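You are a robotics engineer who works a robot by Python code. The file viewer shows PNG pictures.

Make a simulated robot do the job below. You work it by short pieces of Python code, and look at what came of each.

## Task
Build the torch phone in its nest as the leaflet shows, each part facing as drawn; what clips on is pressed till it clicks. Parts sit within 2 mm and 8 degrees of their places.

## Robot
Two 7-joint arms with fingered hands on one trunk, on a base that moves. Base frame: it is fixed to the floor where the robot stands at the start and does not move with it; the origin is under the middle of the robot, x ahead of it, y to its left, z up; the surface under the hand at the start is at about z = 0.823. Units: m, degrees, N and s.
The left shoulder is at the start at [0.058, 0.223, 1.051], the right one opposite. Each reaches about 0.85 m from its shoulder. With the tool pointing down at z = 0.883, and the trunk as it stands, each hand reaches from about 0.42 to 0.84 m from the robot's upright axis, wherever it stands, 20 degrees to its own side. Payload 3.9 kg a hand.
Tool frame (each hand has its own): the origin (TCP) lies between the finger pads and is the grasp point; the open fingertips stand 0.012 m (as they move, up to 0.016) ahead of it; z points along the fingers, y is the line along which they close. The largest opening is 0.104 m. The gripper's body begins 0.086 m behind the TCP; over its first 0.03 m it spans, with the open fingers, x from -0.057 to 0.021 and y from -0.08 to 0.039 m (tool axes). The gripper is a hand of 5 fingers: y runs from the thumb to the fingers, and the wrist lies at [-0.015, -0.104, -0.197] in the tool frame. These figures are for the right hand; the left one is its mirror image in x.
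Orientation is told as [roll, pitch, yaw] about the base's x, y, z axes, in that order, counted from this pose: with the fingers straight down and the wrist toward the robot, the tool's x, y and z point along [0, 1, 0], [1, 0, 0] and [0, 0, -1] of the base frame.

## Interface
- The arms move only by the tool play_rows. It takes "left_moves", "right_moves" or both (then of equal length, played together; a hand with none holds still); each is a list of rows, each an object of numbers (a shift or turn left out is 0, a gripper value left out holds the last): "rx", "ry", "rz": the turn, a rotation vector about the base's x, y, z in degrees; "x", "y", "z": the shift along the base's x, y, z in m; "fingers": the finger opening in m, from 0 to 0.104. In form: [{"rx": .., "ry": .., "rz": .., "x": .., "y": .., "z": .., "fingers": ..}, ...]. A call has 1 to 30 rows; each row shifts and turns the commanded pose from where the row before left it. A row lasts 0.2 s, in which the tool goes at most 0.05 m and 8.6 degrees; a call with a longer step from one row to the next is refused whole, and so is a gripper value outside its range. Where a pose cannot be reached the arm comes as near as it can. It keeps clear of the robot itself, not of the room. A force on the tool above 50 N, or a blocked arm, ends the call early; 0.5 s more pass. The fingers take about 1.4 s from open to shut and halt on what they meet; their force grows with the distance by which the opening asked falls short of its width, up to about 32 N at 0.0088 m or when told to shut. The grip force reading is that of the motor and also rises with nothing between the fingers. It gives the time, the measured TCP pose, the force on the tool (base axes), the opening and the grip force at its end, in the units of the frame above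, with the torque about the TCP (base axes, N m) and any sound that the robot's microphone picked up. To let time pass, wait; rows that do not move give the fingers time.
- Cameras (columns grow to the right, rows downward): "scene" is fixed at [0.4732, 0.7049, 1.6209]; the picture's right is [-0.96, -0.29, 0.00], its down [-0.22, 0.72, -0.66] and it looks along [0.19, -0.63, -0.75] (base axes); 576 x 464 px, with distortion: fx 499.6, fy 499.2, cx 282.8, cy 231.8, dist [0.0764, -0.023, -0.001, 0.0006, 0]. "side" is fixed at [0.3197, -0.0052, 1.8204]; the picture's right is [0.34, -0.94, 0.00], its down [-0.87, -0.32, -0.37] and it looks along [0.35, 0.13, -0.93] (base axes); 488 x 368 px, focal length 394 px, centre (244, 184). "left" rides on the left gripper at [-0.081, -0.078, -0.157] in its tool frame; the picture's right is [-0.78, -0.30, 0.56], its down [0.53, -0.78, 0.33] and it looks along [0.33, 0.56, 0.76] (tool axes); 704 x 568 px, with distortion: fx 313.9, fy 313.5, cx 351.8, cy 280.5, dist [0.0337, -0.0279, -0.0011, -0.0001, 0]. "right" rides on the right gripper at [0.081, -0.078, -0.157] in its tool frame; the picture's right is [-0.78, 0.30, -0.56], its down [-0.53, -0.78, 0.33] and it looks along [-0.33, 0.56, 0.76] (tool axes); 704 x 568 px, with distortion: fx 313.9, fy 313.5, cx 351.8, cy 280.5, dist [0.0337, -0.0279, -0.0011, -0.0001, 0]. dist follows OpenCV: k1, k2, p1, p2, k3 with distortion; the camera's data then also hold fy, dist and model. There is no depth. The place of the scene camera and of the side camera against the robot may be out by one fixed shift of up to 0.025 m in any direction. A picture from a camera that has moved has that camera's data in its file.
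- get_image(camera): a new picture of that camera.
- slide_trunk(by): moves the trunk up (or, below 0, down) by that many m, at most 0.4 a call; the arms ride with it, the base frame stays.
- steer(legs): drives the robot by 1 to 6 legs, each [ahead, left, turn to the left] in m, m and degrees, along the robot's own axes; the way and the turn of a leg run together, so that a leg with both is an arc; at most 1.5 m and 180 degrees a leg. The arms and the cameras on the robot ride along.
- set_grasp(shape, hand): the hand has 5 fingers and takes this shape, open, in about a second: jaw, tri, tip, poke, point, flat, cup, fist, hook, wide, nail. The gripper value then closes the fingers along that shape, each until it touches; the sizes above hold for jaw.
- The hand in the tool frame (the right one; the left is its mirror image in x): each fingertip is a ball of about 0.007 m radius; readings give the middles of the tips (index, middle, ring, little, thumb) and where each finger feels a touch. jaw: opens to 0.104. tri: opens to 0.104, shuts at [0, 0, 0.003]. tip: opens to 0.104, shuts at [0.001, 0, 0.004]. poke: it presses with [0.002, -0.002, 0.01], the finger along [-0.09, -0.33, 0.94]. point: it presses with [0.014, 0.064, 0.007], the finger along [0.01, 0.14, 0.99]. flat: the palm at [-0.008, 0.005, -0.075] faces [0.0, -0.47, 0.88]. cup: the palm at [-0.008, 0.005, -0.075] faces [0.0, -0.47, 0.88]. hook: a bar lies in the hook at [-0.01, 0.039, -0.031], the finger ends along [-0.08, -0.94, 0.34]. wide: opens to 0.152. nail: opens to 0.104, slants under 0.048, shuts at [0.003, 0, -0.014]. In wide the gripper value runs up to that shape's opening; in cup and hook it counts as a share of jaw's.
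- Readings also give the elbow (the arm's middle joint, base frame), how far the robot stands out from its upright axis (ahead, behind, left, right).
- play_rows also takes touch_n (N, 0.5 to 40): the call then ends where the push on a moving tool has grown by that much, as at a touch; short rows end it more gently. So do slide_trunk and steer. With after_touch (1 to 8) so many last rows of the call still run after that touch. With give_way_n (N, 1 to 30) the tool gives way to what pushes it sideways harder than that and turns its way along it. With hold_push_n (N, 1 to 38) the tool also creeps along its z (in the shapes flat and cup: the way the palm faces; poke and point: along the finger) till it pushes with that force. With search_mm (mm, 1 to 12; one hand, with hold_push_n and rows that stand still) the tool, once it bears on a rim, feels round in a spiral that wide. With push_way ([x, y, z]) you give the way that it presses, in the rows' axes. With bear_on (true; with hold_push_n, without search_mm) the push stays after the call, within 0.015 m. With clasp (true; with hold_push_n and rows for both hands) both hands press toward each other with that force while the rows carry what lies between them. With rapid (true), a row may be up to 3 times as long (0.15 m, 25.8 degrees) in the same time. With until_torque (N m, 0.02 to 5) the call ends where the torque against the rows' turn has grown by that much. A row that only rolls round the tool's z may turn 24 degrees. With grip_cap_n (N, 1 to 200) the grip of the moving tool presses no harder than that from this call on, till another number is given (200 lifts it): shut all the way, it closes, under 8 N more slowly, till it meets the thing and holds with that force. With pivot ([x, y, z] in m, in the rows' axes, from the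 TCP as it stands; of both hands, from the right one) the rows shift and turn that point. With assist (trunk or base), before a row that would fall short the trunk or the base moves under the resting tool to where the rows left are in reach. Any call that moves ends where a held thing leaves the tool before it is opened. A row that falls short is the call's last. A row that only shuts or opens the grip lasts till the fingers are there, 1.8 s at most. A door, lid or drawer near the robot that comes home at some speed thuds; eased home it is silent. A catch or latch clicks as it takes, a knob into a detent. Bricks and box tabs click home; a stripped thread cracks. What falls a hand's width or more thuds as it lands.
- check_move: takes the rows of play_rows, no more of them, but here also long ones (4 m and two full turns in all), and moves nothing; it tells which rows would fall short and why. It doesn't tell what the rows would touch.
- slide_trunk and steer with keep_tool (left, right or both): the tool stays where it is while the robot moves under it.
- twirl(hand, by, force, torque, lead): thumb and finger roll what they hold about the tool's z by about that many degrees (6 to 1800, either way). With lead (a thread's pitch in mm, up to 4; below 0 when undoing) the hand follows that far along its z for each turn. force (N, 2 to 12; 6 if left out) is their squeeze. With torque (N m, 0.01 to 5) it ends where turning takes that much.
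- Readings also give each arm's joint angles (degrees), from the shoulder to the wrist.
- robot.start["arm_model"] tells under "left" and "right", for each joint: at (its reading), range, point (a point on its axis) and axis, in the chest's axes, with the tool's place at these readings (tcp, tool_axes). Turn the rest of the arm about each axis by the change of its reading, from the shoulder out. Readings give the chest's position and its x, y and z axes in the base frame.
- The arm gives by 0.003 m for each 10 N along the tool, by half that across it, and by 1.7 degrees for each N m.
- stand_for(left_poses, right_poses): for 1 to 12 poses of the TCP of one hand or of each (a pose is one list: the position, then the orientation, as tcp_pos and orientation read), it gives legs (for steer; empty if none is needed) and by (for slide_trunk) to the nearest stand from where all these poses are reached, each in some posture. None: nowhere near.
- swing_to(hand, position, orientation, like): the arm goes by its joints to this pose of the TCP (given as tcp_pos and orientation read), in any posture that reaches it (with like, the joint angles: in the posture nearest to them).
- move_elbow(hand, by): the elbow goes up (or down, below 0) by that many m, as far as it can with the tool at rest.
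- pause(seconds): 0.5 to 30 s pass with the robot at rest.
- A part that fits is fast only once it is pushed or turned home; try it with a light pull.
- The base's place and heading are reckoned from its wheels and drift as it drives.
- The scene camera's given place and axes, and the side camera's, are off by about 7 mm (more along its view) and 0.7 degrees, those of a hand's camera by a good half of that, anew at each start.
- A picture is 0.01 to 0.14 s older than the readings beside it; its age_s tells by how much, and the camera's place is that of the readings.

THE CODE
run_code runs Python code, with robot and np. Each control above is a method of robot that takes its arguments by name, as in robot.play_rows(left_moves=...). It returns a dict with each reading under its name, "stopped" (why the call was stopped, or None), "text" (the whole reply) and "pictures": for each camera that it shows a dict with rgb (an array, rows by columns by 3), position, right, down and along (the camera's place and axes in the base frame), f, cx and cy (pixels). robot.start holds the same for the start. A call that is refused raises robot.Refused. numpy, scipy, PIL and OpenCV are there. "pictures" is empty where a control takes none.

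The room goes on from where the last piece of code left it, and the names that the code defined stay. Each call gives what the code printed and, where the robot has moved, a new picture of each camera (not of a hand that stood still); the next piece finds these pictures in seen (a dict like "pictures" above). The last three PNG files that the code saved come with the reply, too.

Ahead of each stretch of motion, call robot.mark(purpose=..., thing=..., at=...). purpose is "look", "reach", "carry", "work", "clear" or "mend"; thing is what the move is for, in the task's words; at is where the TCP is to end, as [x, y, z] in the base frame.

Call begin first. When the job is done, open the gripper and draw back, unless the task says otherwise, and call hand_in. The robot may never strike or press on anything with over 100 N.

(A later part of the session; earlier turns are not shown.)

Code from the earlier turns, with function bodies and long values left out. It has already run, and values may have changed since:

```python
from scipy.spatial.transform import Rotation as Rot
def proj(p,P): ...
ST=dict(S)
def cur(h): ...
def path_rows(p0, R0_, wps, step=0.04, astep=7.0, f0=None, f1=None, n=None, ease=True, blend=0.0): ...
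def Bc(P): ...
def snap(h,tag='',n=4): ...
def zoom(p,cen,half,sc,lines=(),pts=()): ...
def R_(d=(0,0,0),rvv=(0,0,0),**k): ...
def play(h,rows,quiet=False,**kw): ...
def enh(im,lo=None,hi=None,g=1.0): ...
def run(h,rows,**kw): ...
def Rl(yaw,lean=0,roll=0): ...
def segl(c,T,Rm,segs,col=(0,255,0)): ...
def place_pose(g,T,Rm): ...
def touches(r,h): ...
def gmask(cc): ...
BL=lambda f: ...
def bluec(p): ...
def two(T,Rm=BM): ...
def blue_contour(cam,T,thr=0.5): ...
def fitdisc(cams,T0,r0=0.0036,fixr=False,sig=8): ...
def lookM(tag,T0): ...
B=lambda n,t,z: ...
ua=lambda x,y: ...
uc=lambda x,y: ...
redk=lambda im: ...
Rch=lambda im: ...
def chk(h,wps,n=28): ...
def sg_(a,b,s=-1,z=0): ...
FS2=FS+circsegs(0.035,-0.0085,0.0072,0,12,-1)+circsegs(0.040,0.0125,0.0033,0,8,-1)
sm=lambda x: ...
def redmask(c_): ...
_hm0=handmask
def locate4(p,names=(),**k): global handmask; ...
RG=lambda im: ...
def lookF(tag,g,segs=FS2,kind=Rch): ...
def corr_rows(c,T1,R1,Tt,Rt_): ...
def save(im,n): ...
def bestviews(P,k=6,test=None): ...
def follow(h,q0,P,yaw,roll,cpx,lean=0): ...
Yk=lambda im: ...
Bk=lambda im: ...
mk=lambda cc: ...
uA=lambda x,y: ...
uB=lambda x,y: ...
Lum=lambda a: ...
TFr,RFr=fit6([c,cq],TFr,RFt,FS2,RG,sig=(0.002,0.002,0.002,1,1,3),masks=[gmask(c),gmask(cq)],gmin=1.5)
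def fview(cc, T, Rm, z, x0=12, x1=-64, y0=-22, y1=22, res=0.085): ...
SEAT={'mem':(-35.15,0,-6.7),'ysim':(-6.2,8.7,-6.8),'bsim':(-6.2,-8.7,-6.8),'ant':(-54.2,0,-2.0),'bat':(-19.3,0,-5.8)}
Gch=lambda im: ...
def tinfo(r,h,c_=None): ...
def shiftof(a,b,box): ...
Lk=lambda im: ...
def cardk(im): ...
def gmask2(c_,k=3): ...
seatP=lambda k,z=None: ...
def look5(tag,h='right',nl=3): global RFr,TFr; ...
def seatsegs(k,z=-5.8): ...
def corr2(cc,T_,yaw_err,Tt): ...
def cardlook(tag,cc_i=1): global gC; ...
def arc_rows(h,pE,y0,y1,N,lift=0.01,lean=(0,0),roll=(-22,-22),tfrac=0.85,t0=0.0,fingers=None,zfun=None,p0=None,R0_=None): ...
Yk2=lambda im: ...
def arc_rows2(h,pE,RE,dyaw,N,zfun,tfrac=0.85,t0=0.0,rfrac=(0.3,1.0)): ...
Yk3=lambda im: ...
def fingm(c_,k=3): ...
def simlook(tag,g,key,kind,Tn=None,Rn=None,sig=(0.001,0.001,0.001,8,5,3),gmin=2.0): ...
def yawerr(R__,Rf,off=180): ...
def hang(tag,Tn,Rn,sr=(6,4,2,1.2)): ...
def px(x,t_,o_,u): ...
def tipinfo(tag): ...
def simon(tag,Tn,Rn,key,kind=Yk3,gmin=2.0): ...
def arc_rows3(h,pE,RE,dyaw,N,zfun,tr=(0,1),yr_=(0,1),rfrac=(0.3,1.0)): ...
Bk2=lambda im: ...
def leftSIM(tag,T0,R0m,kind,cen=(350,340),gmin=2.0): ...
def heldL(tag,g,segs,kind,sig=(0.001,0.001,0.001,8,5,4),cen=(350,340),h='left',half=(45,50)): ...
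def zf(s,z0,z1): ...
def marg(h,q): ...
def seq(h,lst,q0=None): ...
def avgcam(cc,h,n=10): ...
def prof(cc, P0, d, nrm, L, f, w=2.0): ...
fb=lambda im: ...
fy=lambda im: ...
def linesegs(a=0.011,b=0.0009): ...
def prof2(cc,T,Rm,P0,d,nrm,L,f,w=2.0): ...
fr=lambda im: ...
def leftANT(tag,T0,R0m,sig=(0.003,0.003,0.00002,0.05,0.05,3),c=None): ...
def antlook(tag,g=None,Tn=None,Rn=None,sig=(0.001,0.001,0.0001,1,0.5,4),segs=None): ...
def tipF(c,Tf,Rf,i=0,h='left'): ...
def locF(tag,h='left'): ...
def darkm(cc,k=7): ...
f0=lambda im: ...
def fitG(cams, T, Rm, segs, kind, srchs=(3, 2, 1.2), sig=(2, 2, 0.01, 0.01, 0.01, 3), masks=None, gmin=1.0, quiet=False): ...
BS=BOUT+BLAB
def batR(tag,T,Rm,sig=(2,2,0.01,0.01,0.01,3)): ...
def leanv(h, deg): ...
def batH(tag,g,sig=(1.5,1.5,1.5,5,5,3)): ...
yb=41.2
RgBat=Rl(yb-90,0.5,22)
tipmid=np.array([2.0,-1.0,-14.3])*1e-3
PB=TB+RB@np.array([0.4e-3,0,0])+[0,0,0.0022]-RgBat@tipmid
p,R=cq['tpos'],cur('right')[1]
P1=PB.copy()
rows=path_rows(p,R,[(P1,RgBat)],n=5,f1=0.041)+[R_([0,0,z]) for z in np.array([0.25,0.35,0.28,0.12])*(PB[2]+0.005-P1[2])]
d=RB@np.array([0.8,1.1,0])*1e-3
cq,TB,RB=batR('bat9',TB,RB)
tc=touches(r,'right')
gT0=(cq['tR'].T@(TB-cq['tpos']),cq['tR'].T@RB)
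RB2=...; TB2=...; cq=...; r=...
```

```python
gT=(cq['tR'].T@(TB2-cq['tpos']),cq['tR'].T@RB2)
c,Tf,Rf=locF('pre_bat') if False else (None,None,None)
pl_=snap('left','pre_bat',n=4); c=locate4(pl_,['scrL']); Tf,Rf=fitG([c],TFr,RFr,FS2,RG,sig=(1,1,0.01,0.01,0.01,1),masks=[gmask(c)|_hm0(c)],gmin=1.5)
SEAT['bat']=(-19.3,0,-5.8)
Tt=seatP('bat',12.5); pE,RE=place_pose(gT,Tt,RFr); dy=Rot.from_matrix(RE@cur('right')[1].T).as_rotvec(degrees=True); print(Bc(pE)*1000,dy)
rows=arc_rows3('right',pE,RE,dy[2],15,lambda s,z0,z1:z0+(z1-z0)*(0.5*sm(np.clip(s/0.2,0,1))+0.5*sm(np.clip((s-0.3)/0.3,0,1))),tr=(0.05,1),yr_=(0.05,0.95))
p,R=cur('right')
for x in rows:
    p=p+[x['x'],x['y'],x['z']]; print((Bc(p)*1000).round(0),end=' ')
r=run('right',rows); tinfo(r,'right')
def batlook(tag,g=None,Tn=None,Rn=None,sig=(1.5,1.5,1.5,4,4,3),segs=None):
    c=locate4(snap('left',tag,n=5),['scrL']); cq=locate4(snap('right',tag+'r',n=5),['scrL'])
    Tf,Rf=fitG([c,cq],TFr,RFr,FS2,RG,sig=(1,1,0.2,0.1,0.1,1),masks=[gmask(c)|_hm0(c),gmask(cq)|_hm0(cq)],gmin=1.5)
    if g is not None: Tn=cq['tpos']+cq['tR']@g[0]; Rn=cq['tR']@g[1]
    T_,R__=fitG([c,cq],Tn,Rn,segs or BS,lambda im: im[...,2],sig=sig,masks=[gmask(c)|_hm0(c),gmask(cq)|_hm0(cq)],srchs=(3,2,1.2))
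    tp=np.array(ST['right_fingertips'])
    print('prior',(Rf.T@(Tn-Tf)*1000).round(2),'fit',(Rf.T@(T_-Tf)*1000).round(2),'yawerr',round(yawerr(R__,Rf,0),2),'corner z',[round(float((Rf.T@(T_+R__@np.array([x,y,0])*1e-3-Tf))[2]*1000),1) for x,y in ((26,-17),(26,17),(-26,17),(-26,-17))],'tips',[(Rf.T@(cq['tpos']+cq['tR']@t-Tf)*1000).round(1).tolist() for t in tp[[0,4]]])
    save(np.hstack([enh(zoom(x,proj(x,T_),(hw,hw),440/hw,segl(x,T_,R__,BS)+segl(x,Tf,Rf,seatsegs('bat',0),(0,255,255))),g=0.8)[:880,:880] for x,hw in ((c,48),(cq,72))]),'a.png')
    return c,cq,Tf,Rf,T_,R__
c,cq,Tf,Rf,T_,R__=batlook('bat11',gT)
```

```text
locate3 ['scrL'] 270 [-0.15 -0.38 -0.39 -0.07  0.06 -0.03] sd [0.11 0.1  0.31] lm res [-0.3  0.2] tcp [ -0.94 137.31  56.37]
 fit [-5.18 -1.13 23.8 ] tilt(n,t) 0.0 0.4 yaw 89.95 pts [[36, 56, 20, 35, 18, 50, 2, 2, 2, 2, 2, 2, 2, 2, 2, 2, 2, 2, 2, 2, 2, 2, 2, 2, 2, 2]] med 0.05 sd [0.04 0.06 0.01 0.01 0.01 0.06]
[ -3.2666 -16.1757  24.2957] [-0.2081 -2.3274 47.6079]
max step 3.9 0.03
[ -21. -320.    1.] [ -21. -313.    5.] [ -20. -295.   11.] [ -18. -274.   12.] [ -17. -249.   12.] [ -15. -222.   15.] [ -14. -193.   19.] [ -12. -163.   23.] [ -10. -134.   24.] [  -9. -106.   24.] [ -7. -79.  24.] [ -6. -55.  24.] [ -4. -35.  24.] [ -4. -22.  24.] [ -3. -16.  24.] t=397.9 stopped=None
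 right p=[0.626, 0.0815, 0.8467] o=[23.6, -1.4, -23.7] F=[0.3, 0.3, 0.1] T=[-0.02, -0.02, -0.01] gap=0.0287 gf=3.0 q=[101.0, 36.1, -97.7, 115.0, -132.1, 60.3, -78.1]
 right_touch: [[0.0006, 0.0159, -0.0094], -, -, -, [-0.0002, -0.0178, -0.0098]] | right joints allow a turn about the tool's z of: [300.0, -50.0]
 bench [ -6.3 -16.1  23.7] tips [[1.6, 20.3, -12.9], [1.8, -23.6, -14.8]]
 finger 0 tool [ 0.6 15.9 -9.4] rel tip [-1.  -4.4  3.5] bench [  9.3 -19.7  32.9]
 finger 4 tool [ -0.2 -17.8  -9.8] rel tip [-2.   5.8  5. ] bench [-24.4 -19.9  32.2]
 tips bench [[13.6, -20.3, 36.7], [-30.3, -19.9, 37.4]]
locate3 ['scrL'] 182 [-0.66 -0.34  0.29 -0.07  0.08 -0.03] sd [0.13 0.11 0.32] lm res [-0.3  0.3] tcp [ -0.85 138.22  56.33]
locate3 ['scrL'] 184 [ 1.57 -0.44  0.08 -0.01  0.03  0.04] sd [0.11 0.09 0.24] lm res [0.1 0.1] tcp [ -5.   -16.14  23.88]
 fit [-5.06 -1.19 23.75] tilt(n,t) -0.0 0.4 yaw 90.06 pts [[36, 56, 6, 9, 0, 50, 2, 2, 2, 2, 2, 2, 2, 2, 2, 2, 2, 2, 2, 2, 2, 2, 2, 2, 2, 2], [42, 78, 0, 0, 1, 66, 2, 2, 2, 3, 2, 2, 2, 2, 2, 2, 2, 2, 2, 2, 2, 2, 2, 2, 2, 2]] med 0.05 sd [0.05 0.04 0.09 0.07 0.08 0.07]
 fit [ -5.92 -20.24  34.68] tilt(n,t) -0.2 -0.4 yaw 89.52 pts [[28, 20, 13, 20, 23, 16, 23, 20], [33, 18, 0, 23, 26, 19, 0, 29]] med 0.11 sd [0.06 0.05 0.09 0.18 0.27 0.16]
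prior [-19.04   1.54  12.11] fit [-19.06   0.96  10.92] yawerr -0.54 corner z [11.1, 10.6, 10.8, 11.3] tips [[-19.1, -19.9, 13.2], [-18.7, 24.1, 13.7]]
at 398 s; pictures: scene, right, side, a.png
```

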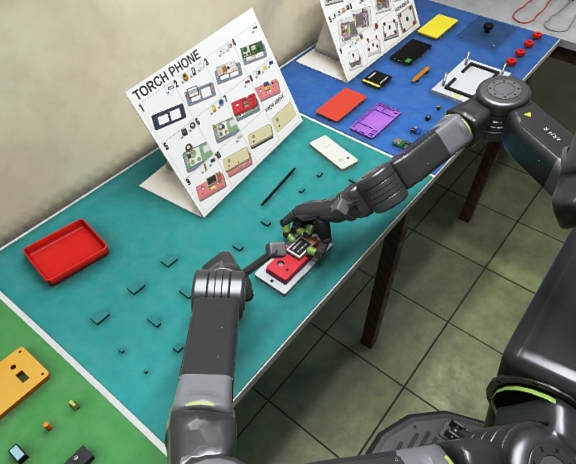

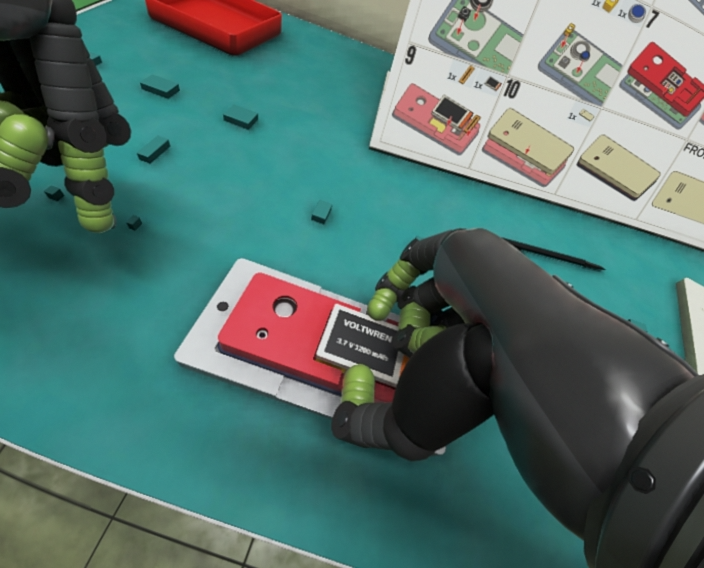

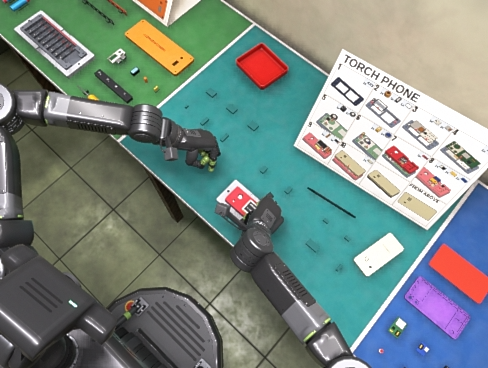

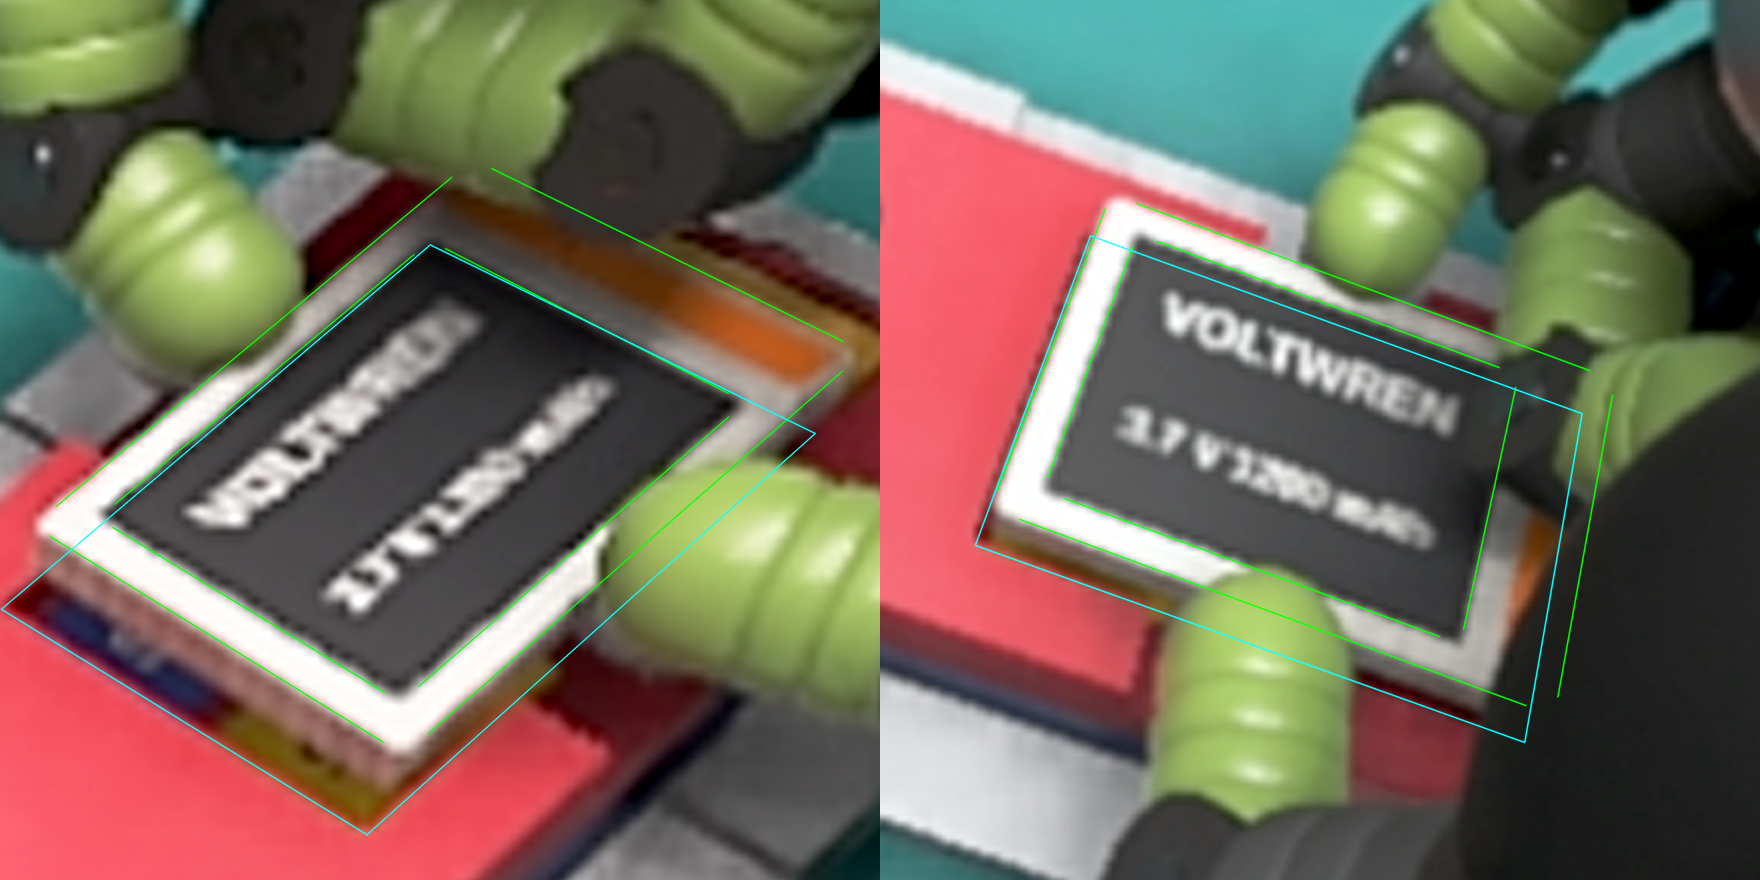

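```python
SEAT['bat']=(-19.1,-0.05,-5.8)
Tt=Tf+Rf@np.array([-19.1,0.15,6.7])*1e-3
d,rr=corr_rows(cq,T_,R__,Tt,Rf); print(d*1000,rr)
dz=np.array([0,0,d[2]]); dh=d-dz
gT=(cq['tR'].T@(T_-cq['tpos']),cq['tR'].T@R__)
r=play('right',[R_(dh*0.6+dz*0.35,rr*0.6),R_(dh*0.4+dz*0.4,rr*0.4),R_(dz*0.25),R_()],touch_n=3); tinfo(r,'right')
c,cq,Tf,Rf,T_,R__=batlook('bat12',gT)
```

```text
[ 0.5503 -0.2177 -4.2195] [0.51   0.6541 0.5397]
t=398.9 stopped=None
 right p=[0.6275, 0.0801, 0.8427] o=[23.6, -0.6, -23.3] F=[0.0, 0.2, -0.6] T=[0.03, -0.03, -0.01] gap=0.028 gf=3.2 q=[100.7, 36.1, -97.9, 114.0, -131.1, 59.2, -79.4]
 right_touch: [[-0.0002, 0.0161, -0.0098], -, -, -, [0.0001, -0.0178, -0.0086]] | right joints allow a turn about the tool's z of: [300.0, -40.0]
 bench [ -4.4 -16.9  19.7] tips [[1.6, 20.3, -12.9], [3.4, -23.6, -14.4]]
 finger 0 tool [-0.2 16.1 -9.8] rel tip [-1.8 -4.2  3.1] bench [ 11.6 -21.2  28.8]
 finger 4 tool [  0.1 -17.8  -8.6] rel tip [-3.3  5.8  5.8] bench [-22.3 -20.   27.4]
 tips bench [[15.7, -20.8, 32.4], [-28.2, -19.2, 34.0]]
locate3 ['scrL'] 178 [-0.66 -0.29  0.29 -0.08  0.06 -0.05] sd [0.13 0.11 0.33] lm res [-0.3  0.4] tcp [ -0.84 138.23  56.33]
locate3 ['scrL'] 189 [ 0.85 -0.01  0.43  0.    0.11  0.01] sd [0.09 0.08 0.17] lm res [0.2 0.2] tcp [ -3.25 -16.89  20.18]
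 fit [-5.07 -1.27 23.75] tilt(n,t) -0.0 0.4 yaw 90.04 pts [[36, 56, 9, 12, 0, 50, 2, 2, 2, 2, 2, 2, 2, 2, 2, 2, 2, 2, 2, 2, 2, 2, 2, 2, 2, 2], [43, 80, 0, 0, 3, 67, 2, 2, 2, 3, 3, 2, 2, 2, 2, 2, 2, 2, 2, 2, 2, 2, 2, 2, 2, 2]] med 0.05 sd [0.04 0.04 0.08 0.07 0.08 0.06]
 fit [ -4.5  -20.34  29.84] tilt(n,t) -0.5 -2.6 yaw 88.02 pts [[27, 21, 16, 21, 22, 14, 22, 22], [33, 19, 0, 25, 27, 17, 0, 32]] med 0.10 sd [0.06 0.05 0.09 0.18 0.28 0.16]
prior [-19.74  -1.02   7.24] fit [-19.08  -0.51   6.1 ] yawerr -2.02 corner z [6.8, 5.0, 5.4, 7.2] tips [[-19.6, -21.9, 9.2], [-17.9, 22.0, 10.6]]
at 399 s; pictures: scene, right, side, a.png
```

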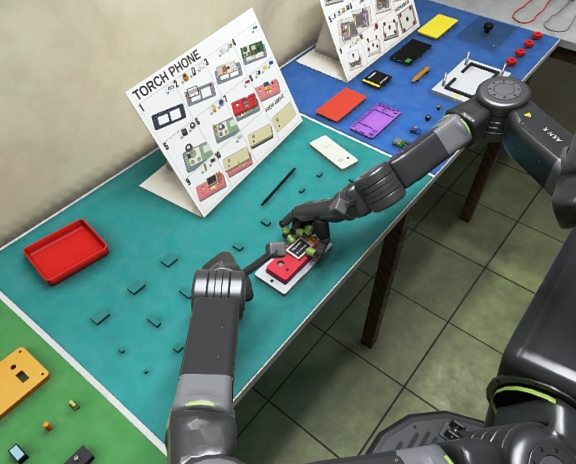

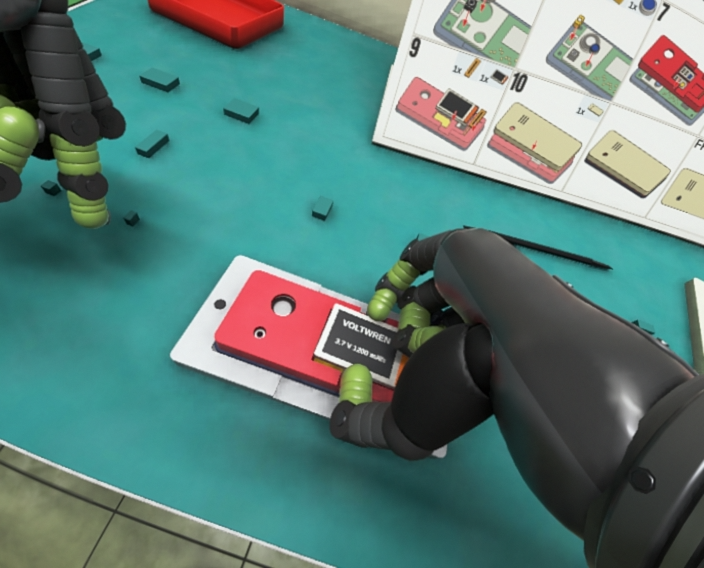

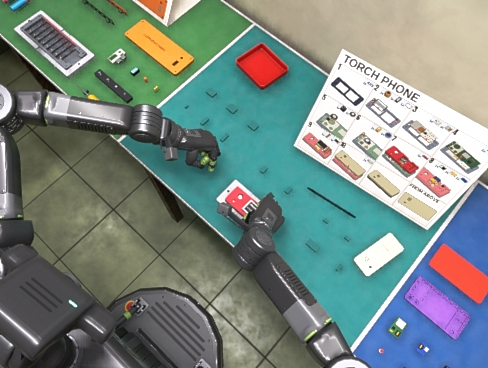

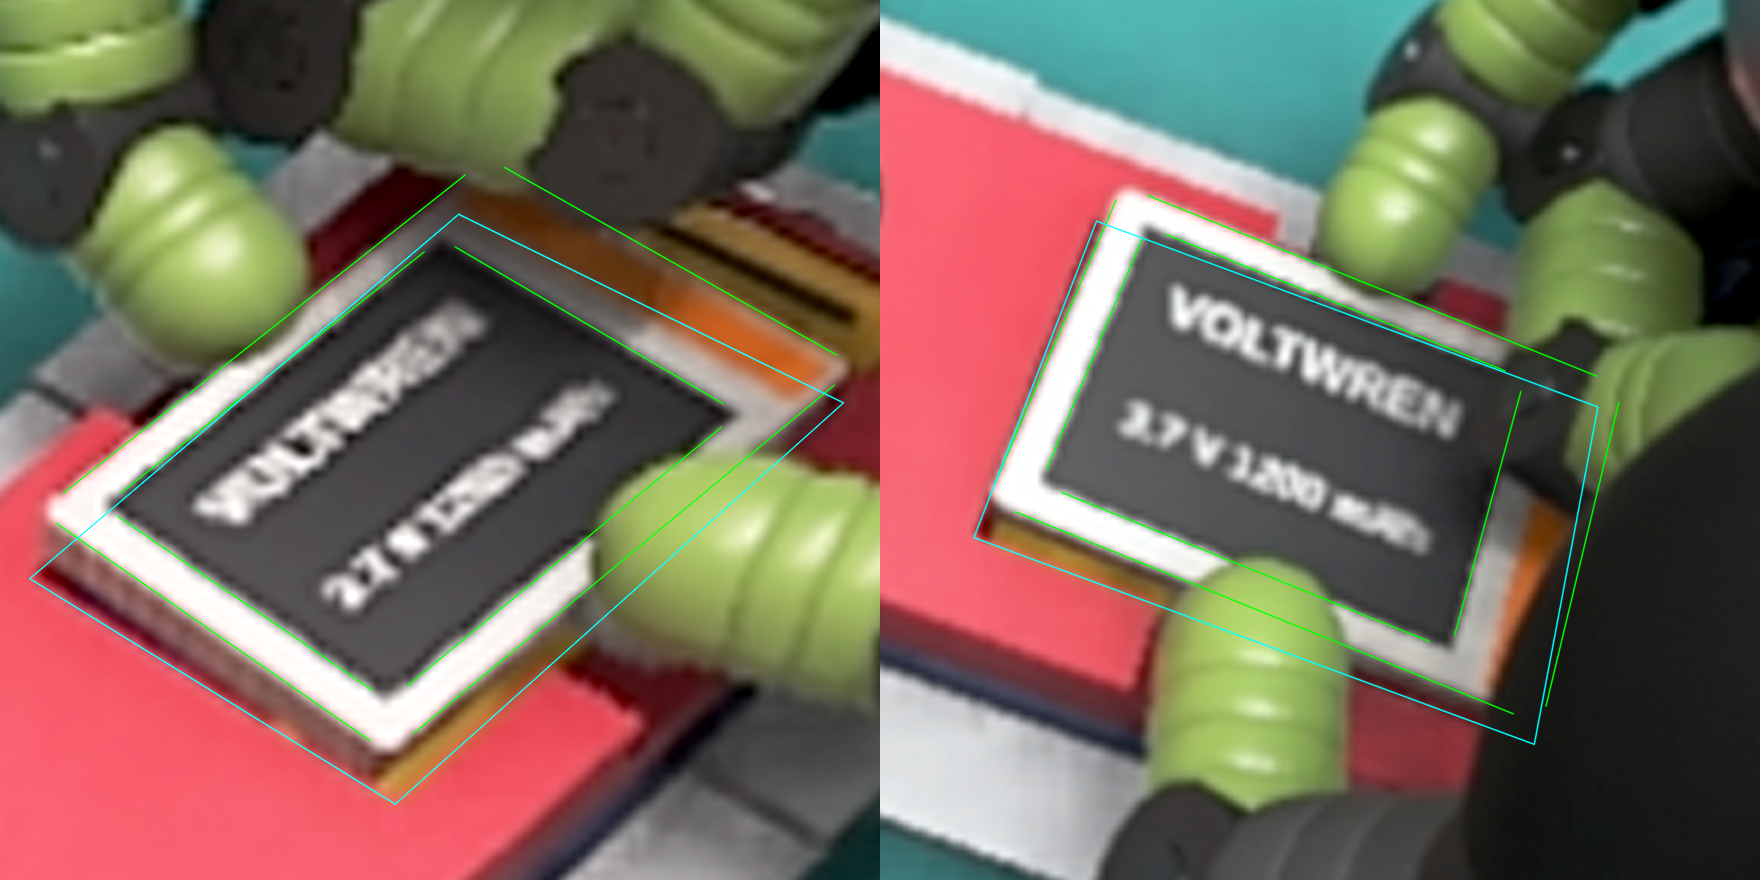

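```python
Tt=Tf+Rf@np.array([-19.1,-0.1,6.3])*1e-3
d,rr=corr_rows(cq,T_,R__,Tt,Rf); print(d*1000,rr)
gT=(cq['tR'].T@(T_-cq['tpos']),cq['tR'].T@R__)
r=play('right',[R_(d*0.6,rr*0.6),R_(d*0.4,rr*0.4)]); tinfo(r,'right')
c,cq,Tf,Rf,T_,R__=batlook('bat13',gT)
```

```text
[-0.9307  0.4773  0.1842] [1.5719 2.6111 2.0052]
t=399.8 stopped=None
 right p=[0.6273, 0.0813, 0.8422] o=[24.1, 2.4, -21.0] F=[-0.2, 0.3, -0.5] T=[0.0, 0.0, 0.0] gap=0.028 gf=2.9 q=[101.7, 36.1, -98.7, 111.7, -125.3, 55.9, -83.8]
 right_touch: [[0.0001, 0.0156, -0.0104], -, -, -, [0.0, -0.0172, -0.0078]] | right joints allow a turn about the tool's z of: [300.0, -40.0]
 bench [ -5.  -15.8  19.2] tips [[1.6, 20.3, -12.9], [3.4, -23.6, -14.4]]
 finger 0 tool [  0.1  15.6 -10.4] rel tip [-1.5 -4.7  2.5] bench [ 11.1 -19.6  28.1]
 finger 4 tool [  0.  -17.2  -7.8] rel tip [-3.4  6.4  6.6] bench [-21.8 -19.5  27. ]
 tips bench [[15.9, -19.1, 30.8], [-27.9, -19.2, 34.7]]
locate3 ['scrL'] 178 [-0.73 -0.3   0.37 -0.07  0.07 -0.04] sd [0.13 0.11 0.32] lm res [-0.3  0.3] tcp [ -0.95 138.33  56.31]
locate3 ['scrL'] 189 [ 0.7  -0.36  0.81  0.01  0.08 -0.  ] sd [0.08 0.08 0.16] lm res [0.2 0.1] tcp [ -4.35 -15.54  20.44]
 fit [-4.82 -1.16 23.77] tilt(n,t) -0.0 0.4 yaw 90.19 pts [[36, 56, 8, 17, 0, 50, 2, 2, 2, 2, 2, 2, 2, 2, 2, 2, 2, 2, 2, 2, 2, 2, 2, 2, 2, 2], [43, 78, 0, 0, 2, 67, 2, 2, 2, 3, 3, 2, 2, 2, 2, 2, 2, 2, 2, 2, 2, 2, 2, 2, 2, 2]] med 0.05 sd [0.04 0.04 0.08 0.07 0.08 0.06]
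 fit [ -4.99 -19.12  29.99] tilt(n,t) 0.7 0.2 yaw 90.13 pts [[28, 18, 17, 21, 22, 15, 22, 19], [33, 19, 0, 24, 27, 18, 0, 32]] med 0.10 sd [0.06 0.05 0.09 0.18 0.28 0.16]
prior [-17.96   0.27   6.34] fit [-17.96   0.27   6.2 ] yawerr -0.05 corner z [6.6, 6.5, 5.8, 5.9] tips [[-17.7, -21.2, 8.4], [-17.7, 22.6, 12.0]]
at 400 s; pictures: scene, side, a.png
```

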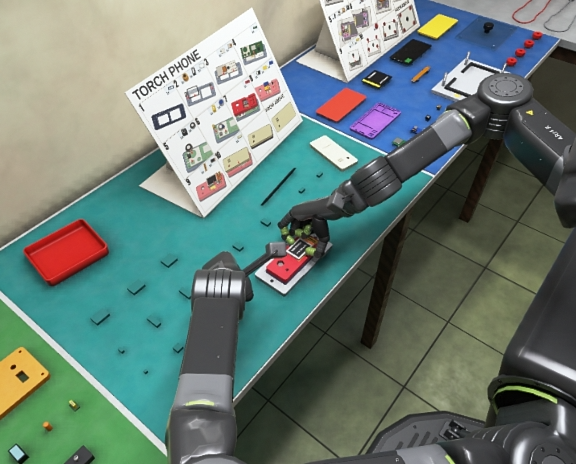

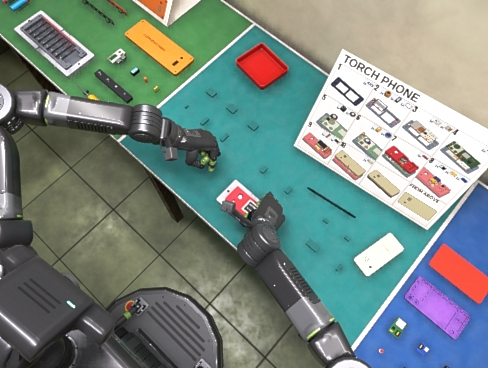

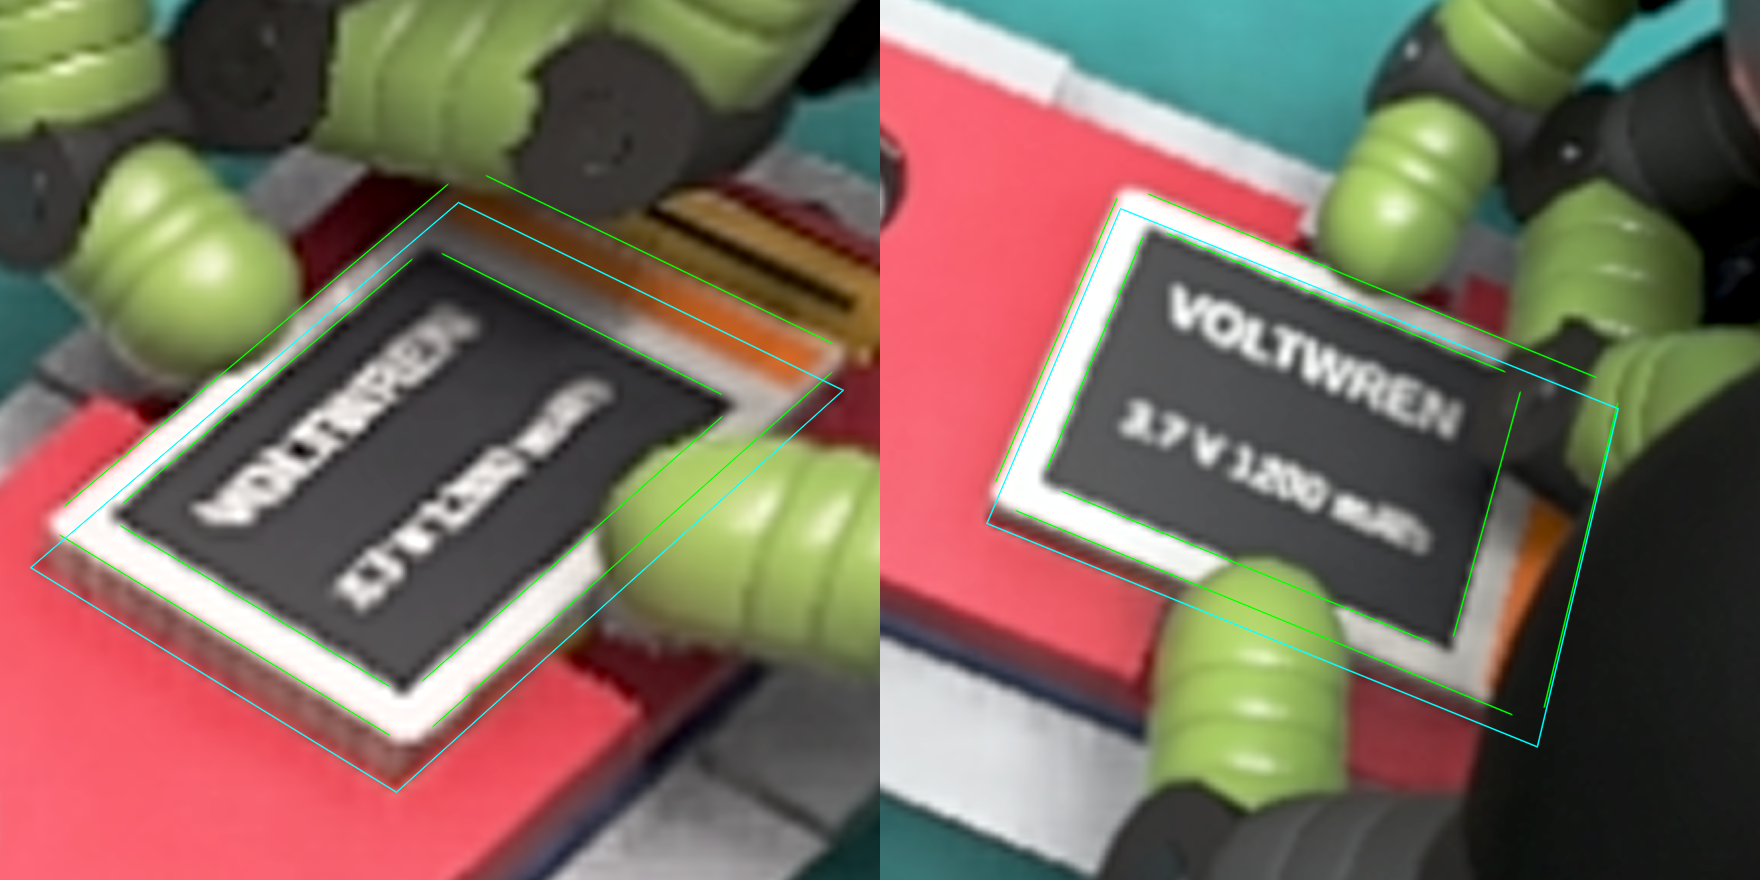

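```python
gT=(cq['tR'].T@(T_-cq['tpos']),cq['tR'].T@R__)
r=play('right',[R_(B(0.15,-0.5,-0.1)),R_(B(0.1,-0.4,-0.1))]); tinfo(r,'right')
c,cq,Tf,Rf,T_,R__=batlook('bat14',gT)
```

```text
t=400.4 stopped=None
 right p=[0.6283, 0.0804, 0.8417] o=[24.1, 2.3, -21.0] F=[-0.9, 0.4, 0.1] T=[-0.01, -0.03, -0.03] gap=0.028 gf=3.3 q=[101.7, 36.2, -98.7, 111.6, -125.3, 55.8, -84.0]
 right_touch: [[0.0, 0.015, -0.009], -, -, -, [0.0006, -0.0182, -0.008]] | right joints allow a turn about the tool's z of: [300.0, -40.0]
 bench [ -3.8 -16.3  18.7] tips [[1.6, 20.3, -12.9], [3.4, -23.6, -14.4]]
 finger 0 tool [ 0. 15. -9.] rel tip [-1.6 -5.3  3.9] bench [ 11.7 -19.5  26.3]
 finger 4 tool [  0.6 -18.2  -8. ] rel tip [-2.8  5.4  6.4] bench [-21.6 -19.5  27. ]
 tips bench [[17.1, -19.5, 30.3], [-26.7, -19.7, 34.2]]
locate3 ['scrL'] 182 [-0.64 -0.21  0.37 -0.07  0.14 -0.02] sd [0.14 0.11 0.32] lm res [-0.3  0.3] tcp [ -0.92 138.22  56.41]
locate3 ['scrL'] 189 [0.31 0.34 0.71 0.01 0.08 0.01] sd [0.08 0.08 0.16] lm res [0.1 0.1] tcp [ -3.6  -16.17  20.11]
 fit [-4.56 -1.23 23.81] tilt(n,t) -0.0 0.4 yaw 90.02 pts [[36, 56, 8, 15, 0, 50, 2, 2, 2, 2, 2, 2, 2, 2, 2, 2, 2, 2, 2, 2, 2, 2, 2, 2, 2, 2], [43, 78, 0, 0, 2, 67, 2, 2, 2, 3, 3, 2, 2, 2, 2, 2, 2, 2, 2, 2, 2, 2, 2, 2, 2, 2]] med 0.06 sd [0.04 0.04 0.08 0.07 0.08 0.06]
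 fit [ -4.3  -19.75  29.79] tilt(n,t) 0.6 0.2 yaw 89.95 pts [[27, 18, 16, 21, 22, 14, 22, 21], [33, 18, 0, 25, 27, 18, 0, 32]] med 0.11 sd [0.06 0.05 0.09 0.18 0.29 0.16]
prior [-18.52  -0.28   5.83] fit [-18.52  -0.21   5.97] yawerr -0.07 corner z [6.3, 6.2, 5.6, 5.7] tips [[-18.2, -21.8, 8.0], [-18.3, 22.0, 11.6]]
at 400 s; pictures: scene, side, a.png
```

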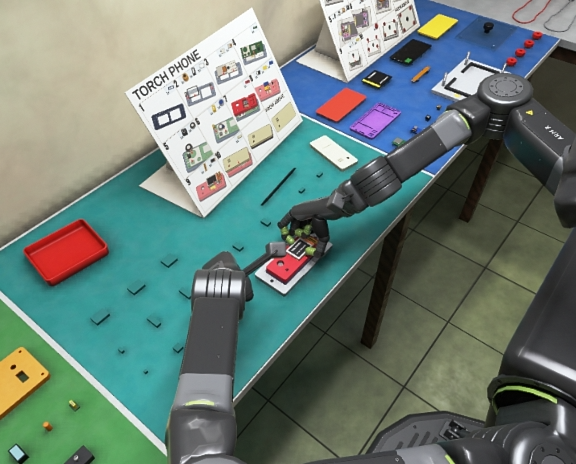

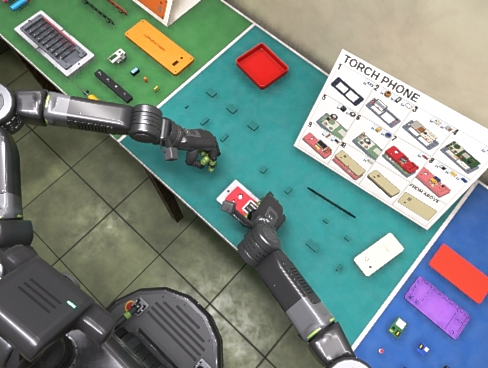

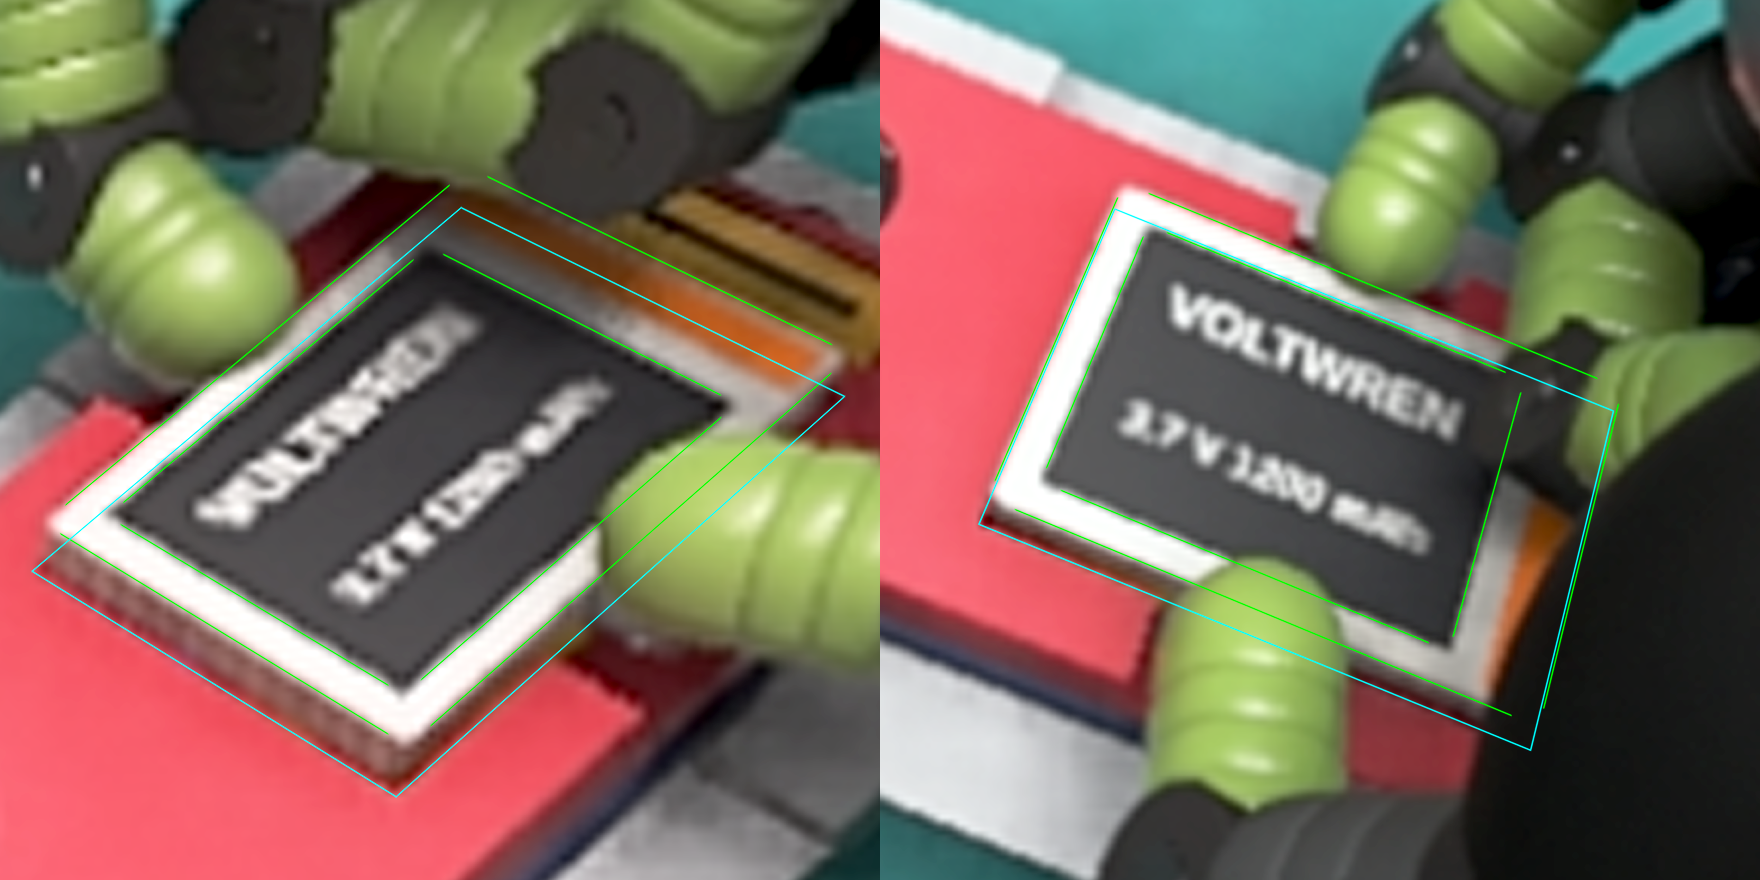

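```python
gT=(cq['tR'].T@(T_-cq['tpos']),cq['tR'].T@R__)
r=play('right',[R_(B(-0.05,-0.45,-0.1)),R_(B(0,-0.1,-0.6)),R_(B(0,0,-1.0)),R_(B(0,0,-1.2)),R_(B(0,0,-1.2)),R_(B(0,0,-1.0))],touch_n=2.5); tinfo(r,'right'); print(r.get('heard'))
c,cq,Tf,Rf,T_,R__=batlook('bat15',gT,sig=(1.5,1.5,2.5,6,6,3))
```

```text
t=401.9 stopped=None
 right p=[0.6268, 0.08, 0.8368] o=[24.1, 2.2, -21.1] F=[0.3, 1.6, 0.8] T=[0.01, 0.0, 0.02] gap=0.0282 gf=3.2 q=[101.1, 36.3, -98.9, 111.7, -126.1, 55.6, -83.7]
 right_touch: [[0.0005, 0.0167, -0.0083], -, -, -, [-0.0008, -0.0177, -0.0066]] | right joints allow a turn about the tool's z of: [300.0, -40.0]
 bench [ -5.  -17.2  13.8] tips [[1.6, 20.3, -12.9], [3.4, -23.6, -14.4]]
 finger 0 tool [ 0.5 16.7 -8.3] rel tip [-1.1 -3.6  4.6] bench [ 12.1 -19.7  20.9]
 finger 4 tool [ -0.8 -17.7  -6.6] rel tip [-4.2  5.9  7.8] bench [-22.4 -21.1  20.2]
 tips bench [[15.9, -20.5, 25.4], [-27.9, -20.6, 29.2]]
None
locate3 ['scrL'] 174 [-0.7  -0.29  0.4  -0.08  0.06 -0.04] sd [0.13 0.11 0.33] lm res [-0.3  0.3] tcp [ -0.92 138.34  56.45]
locate3 ['scrL'] 190 [ 0.62 -0.56  1.28  0.01  0.09  0.02] sd [0.08 0.07 0.17] lm res [0.1 0.1] tcp [ -4.17 -16.94  15.72]
 fit [-4.52 -1.51 23.73] tilt(n,t) -0.0 0.4 yaw 89.94 pts [[36, 56, 11, 13, 0, 50, 2, 2, 2, 2, 2, 2, 2, 2, 2, 2, 2, 2, 2, 2, 2, 2, 2, 2, 2, 2], [44, 80, 0, 0, 2, 68, 2, 2, 2, 3, 3, 2, 2, 2, 2, 2, 2, 2, 2, 2, 2, 2, 2, 2, 2, 2]] med 0.05 sd [0.04 0.04 0.08 0.07 0.08 0.06]
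 fit [ -4.88 -20.47  25.2 ] tilt(n,t) -1.1 0.3 yaw 89.76 pts [[27, 21, 12, 24, 22, 15, 22, 20], [33, 20, 0, 25, 27, 19, 0, 33]] med 0.13 sd [0.06 0.05 0.1  0.21 0.3  0.17]
prior [-19.01   0.37   1.67] fit [-18.96   0.34   1.47] yawerr -0.18 corner z [1.0, 1.0, 1.9, 2.0] tips [[-18.7, -21.2, 3.7], [-18.8, 22.6, 7.3]]
at 402 s; pictures: scene, right, side, a.png
```

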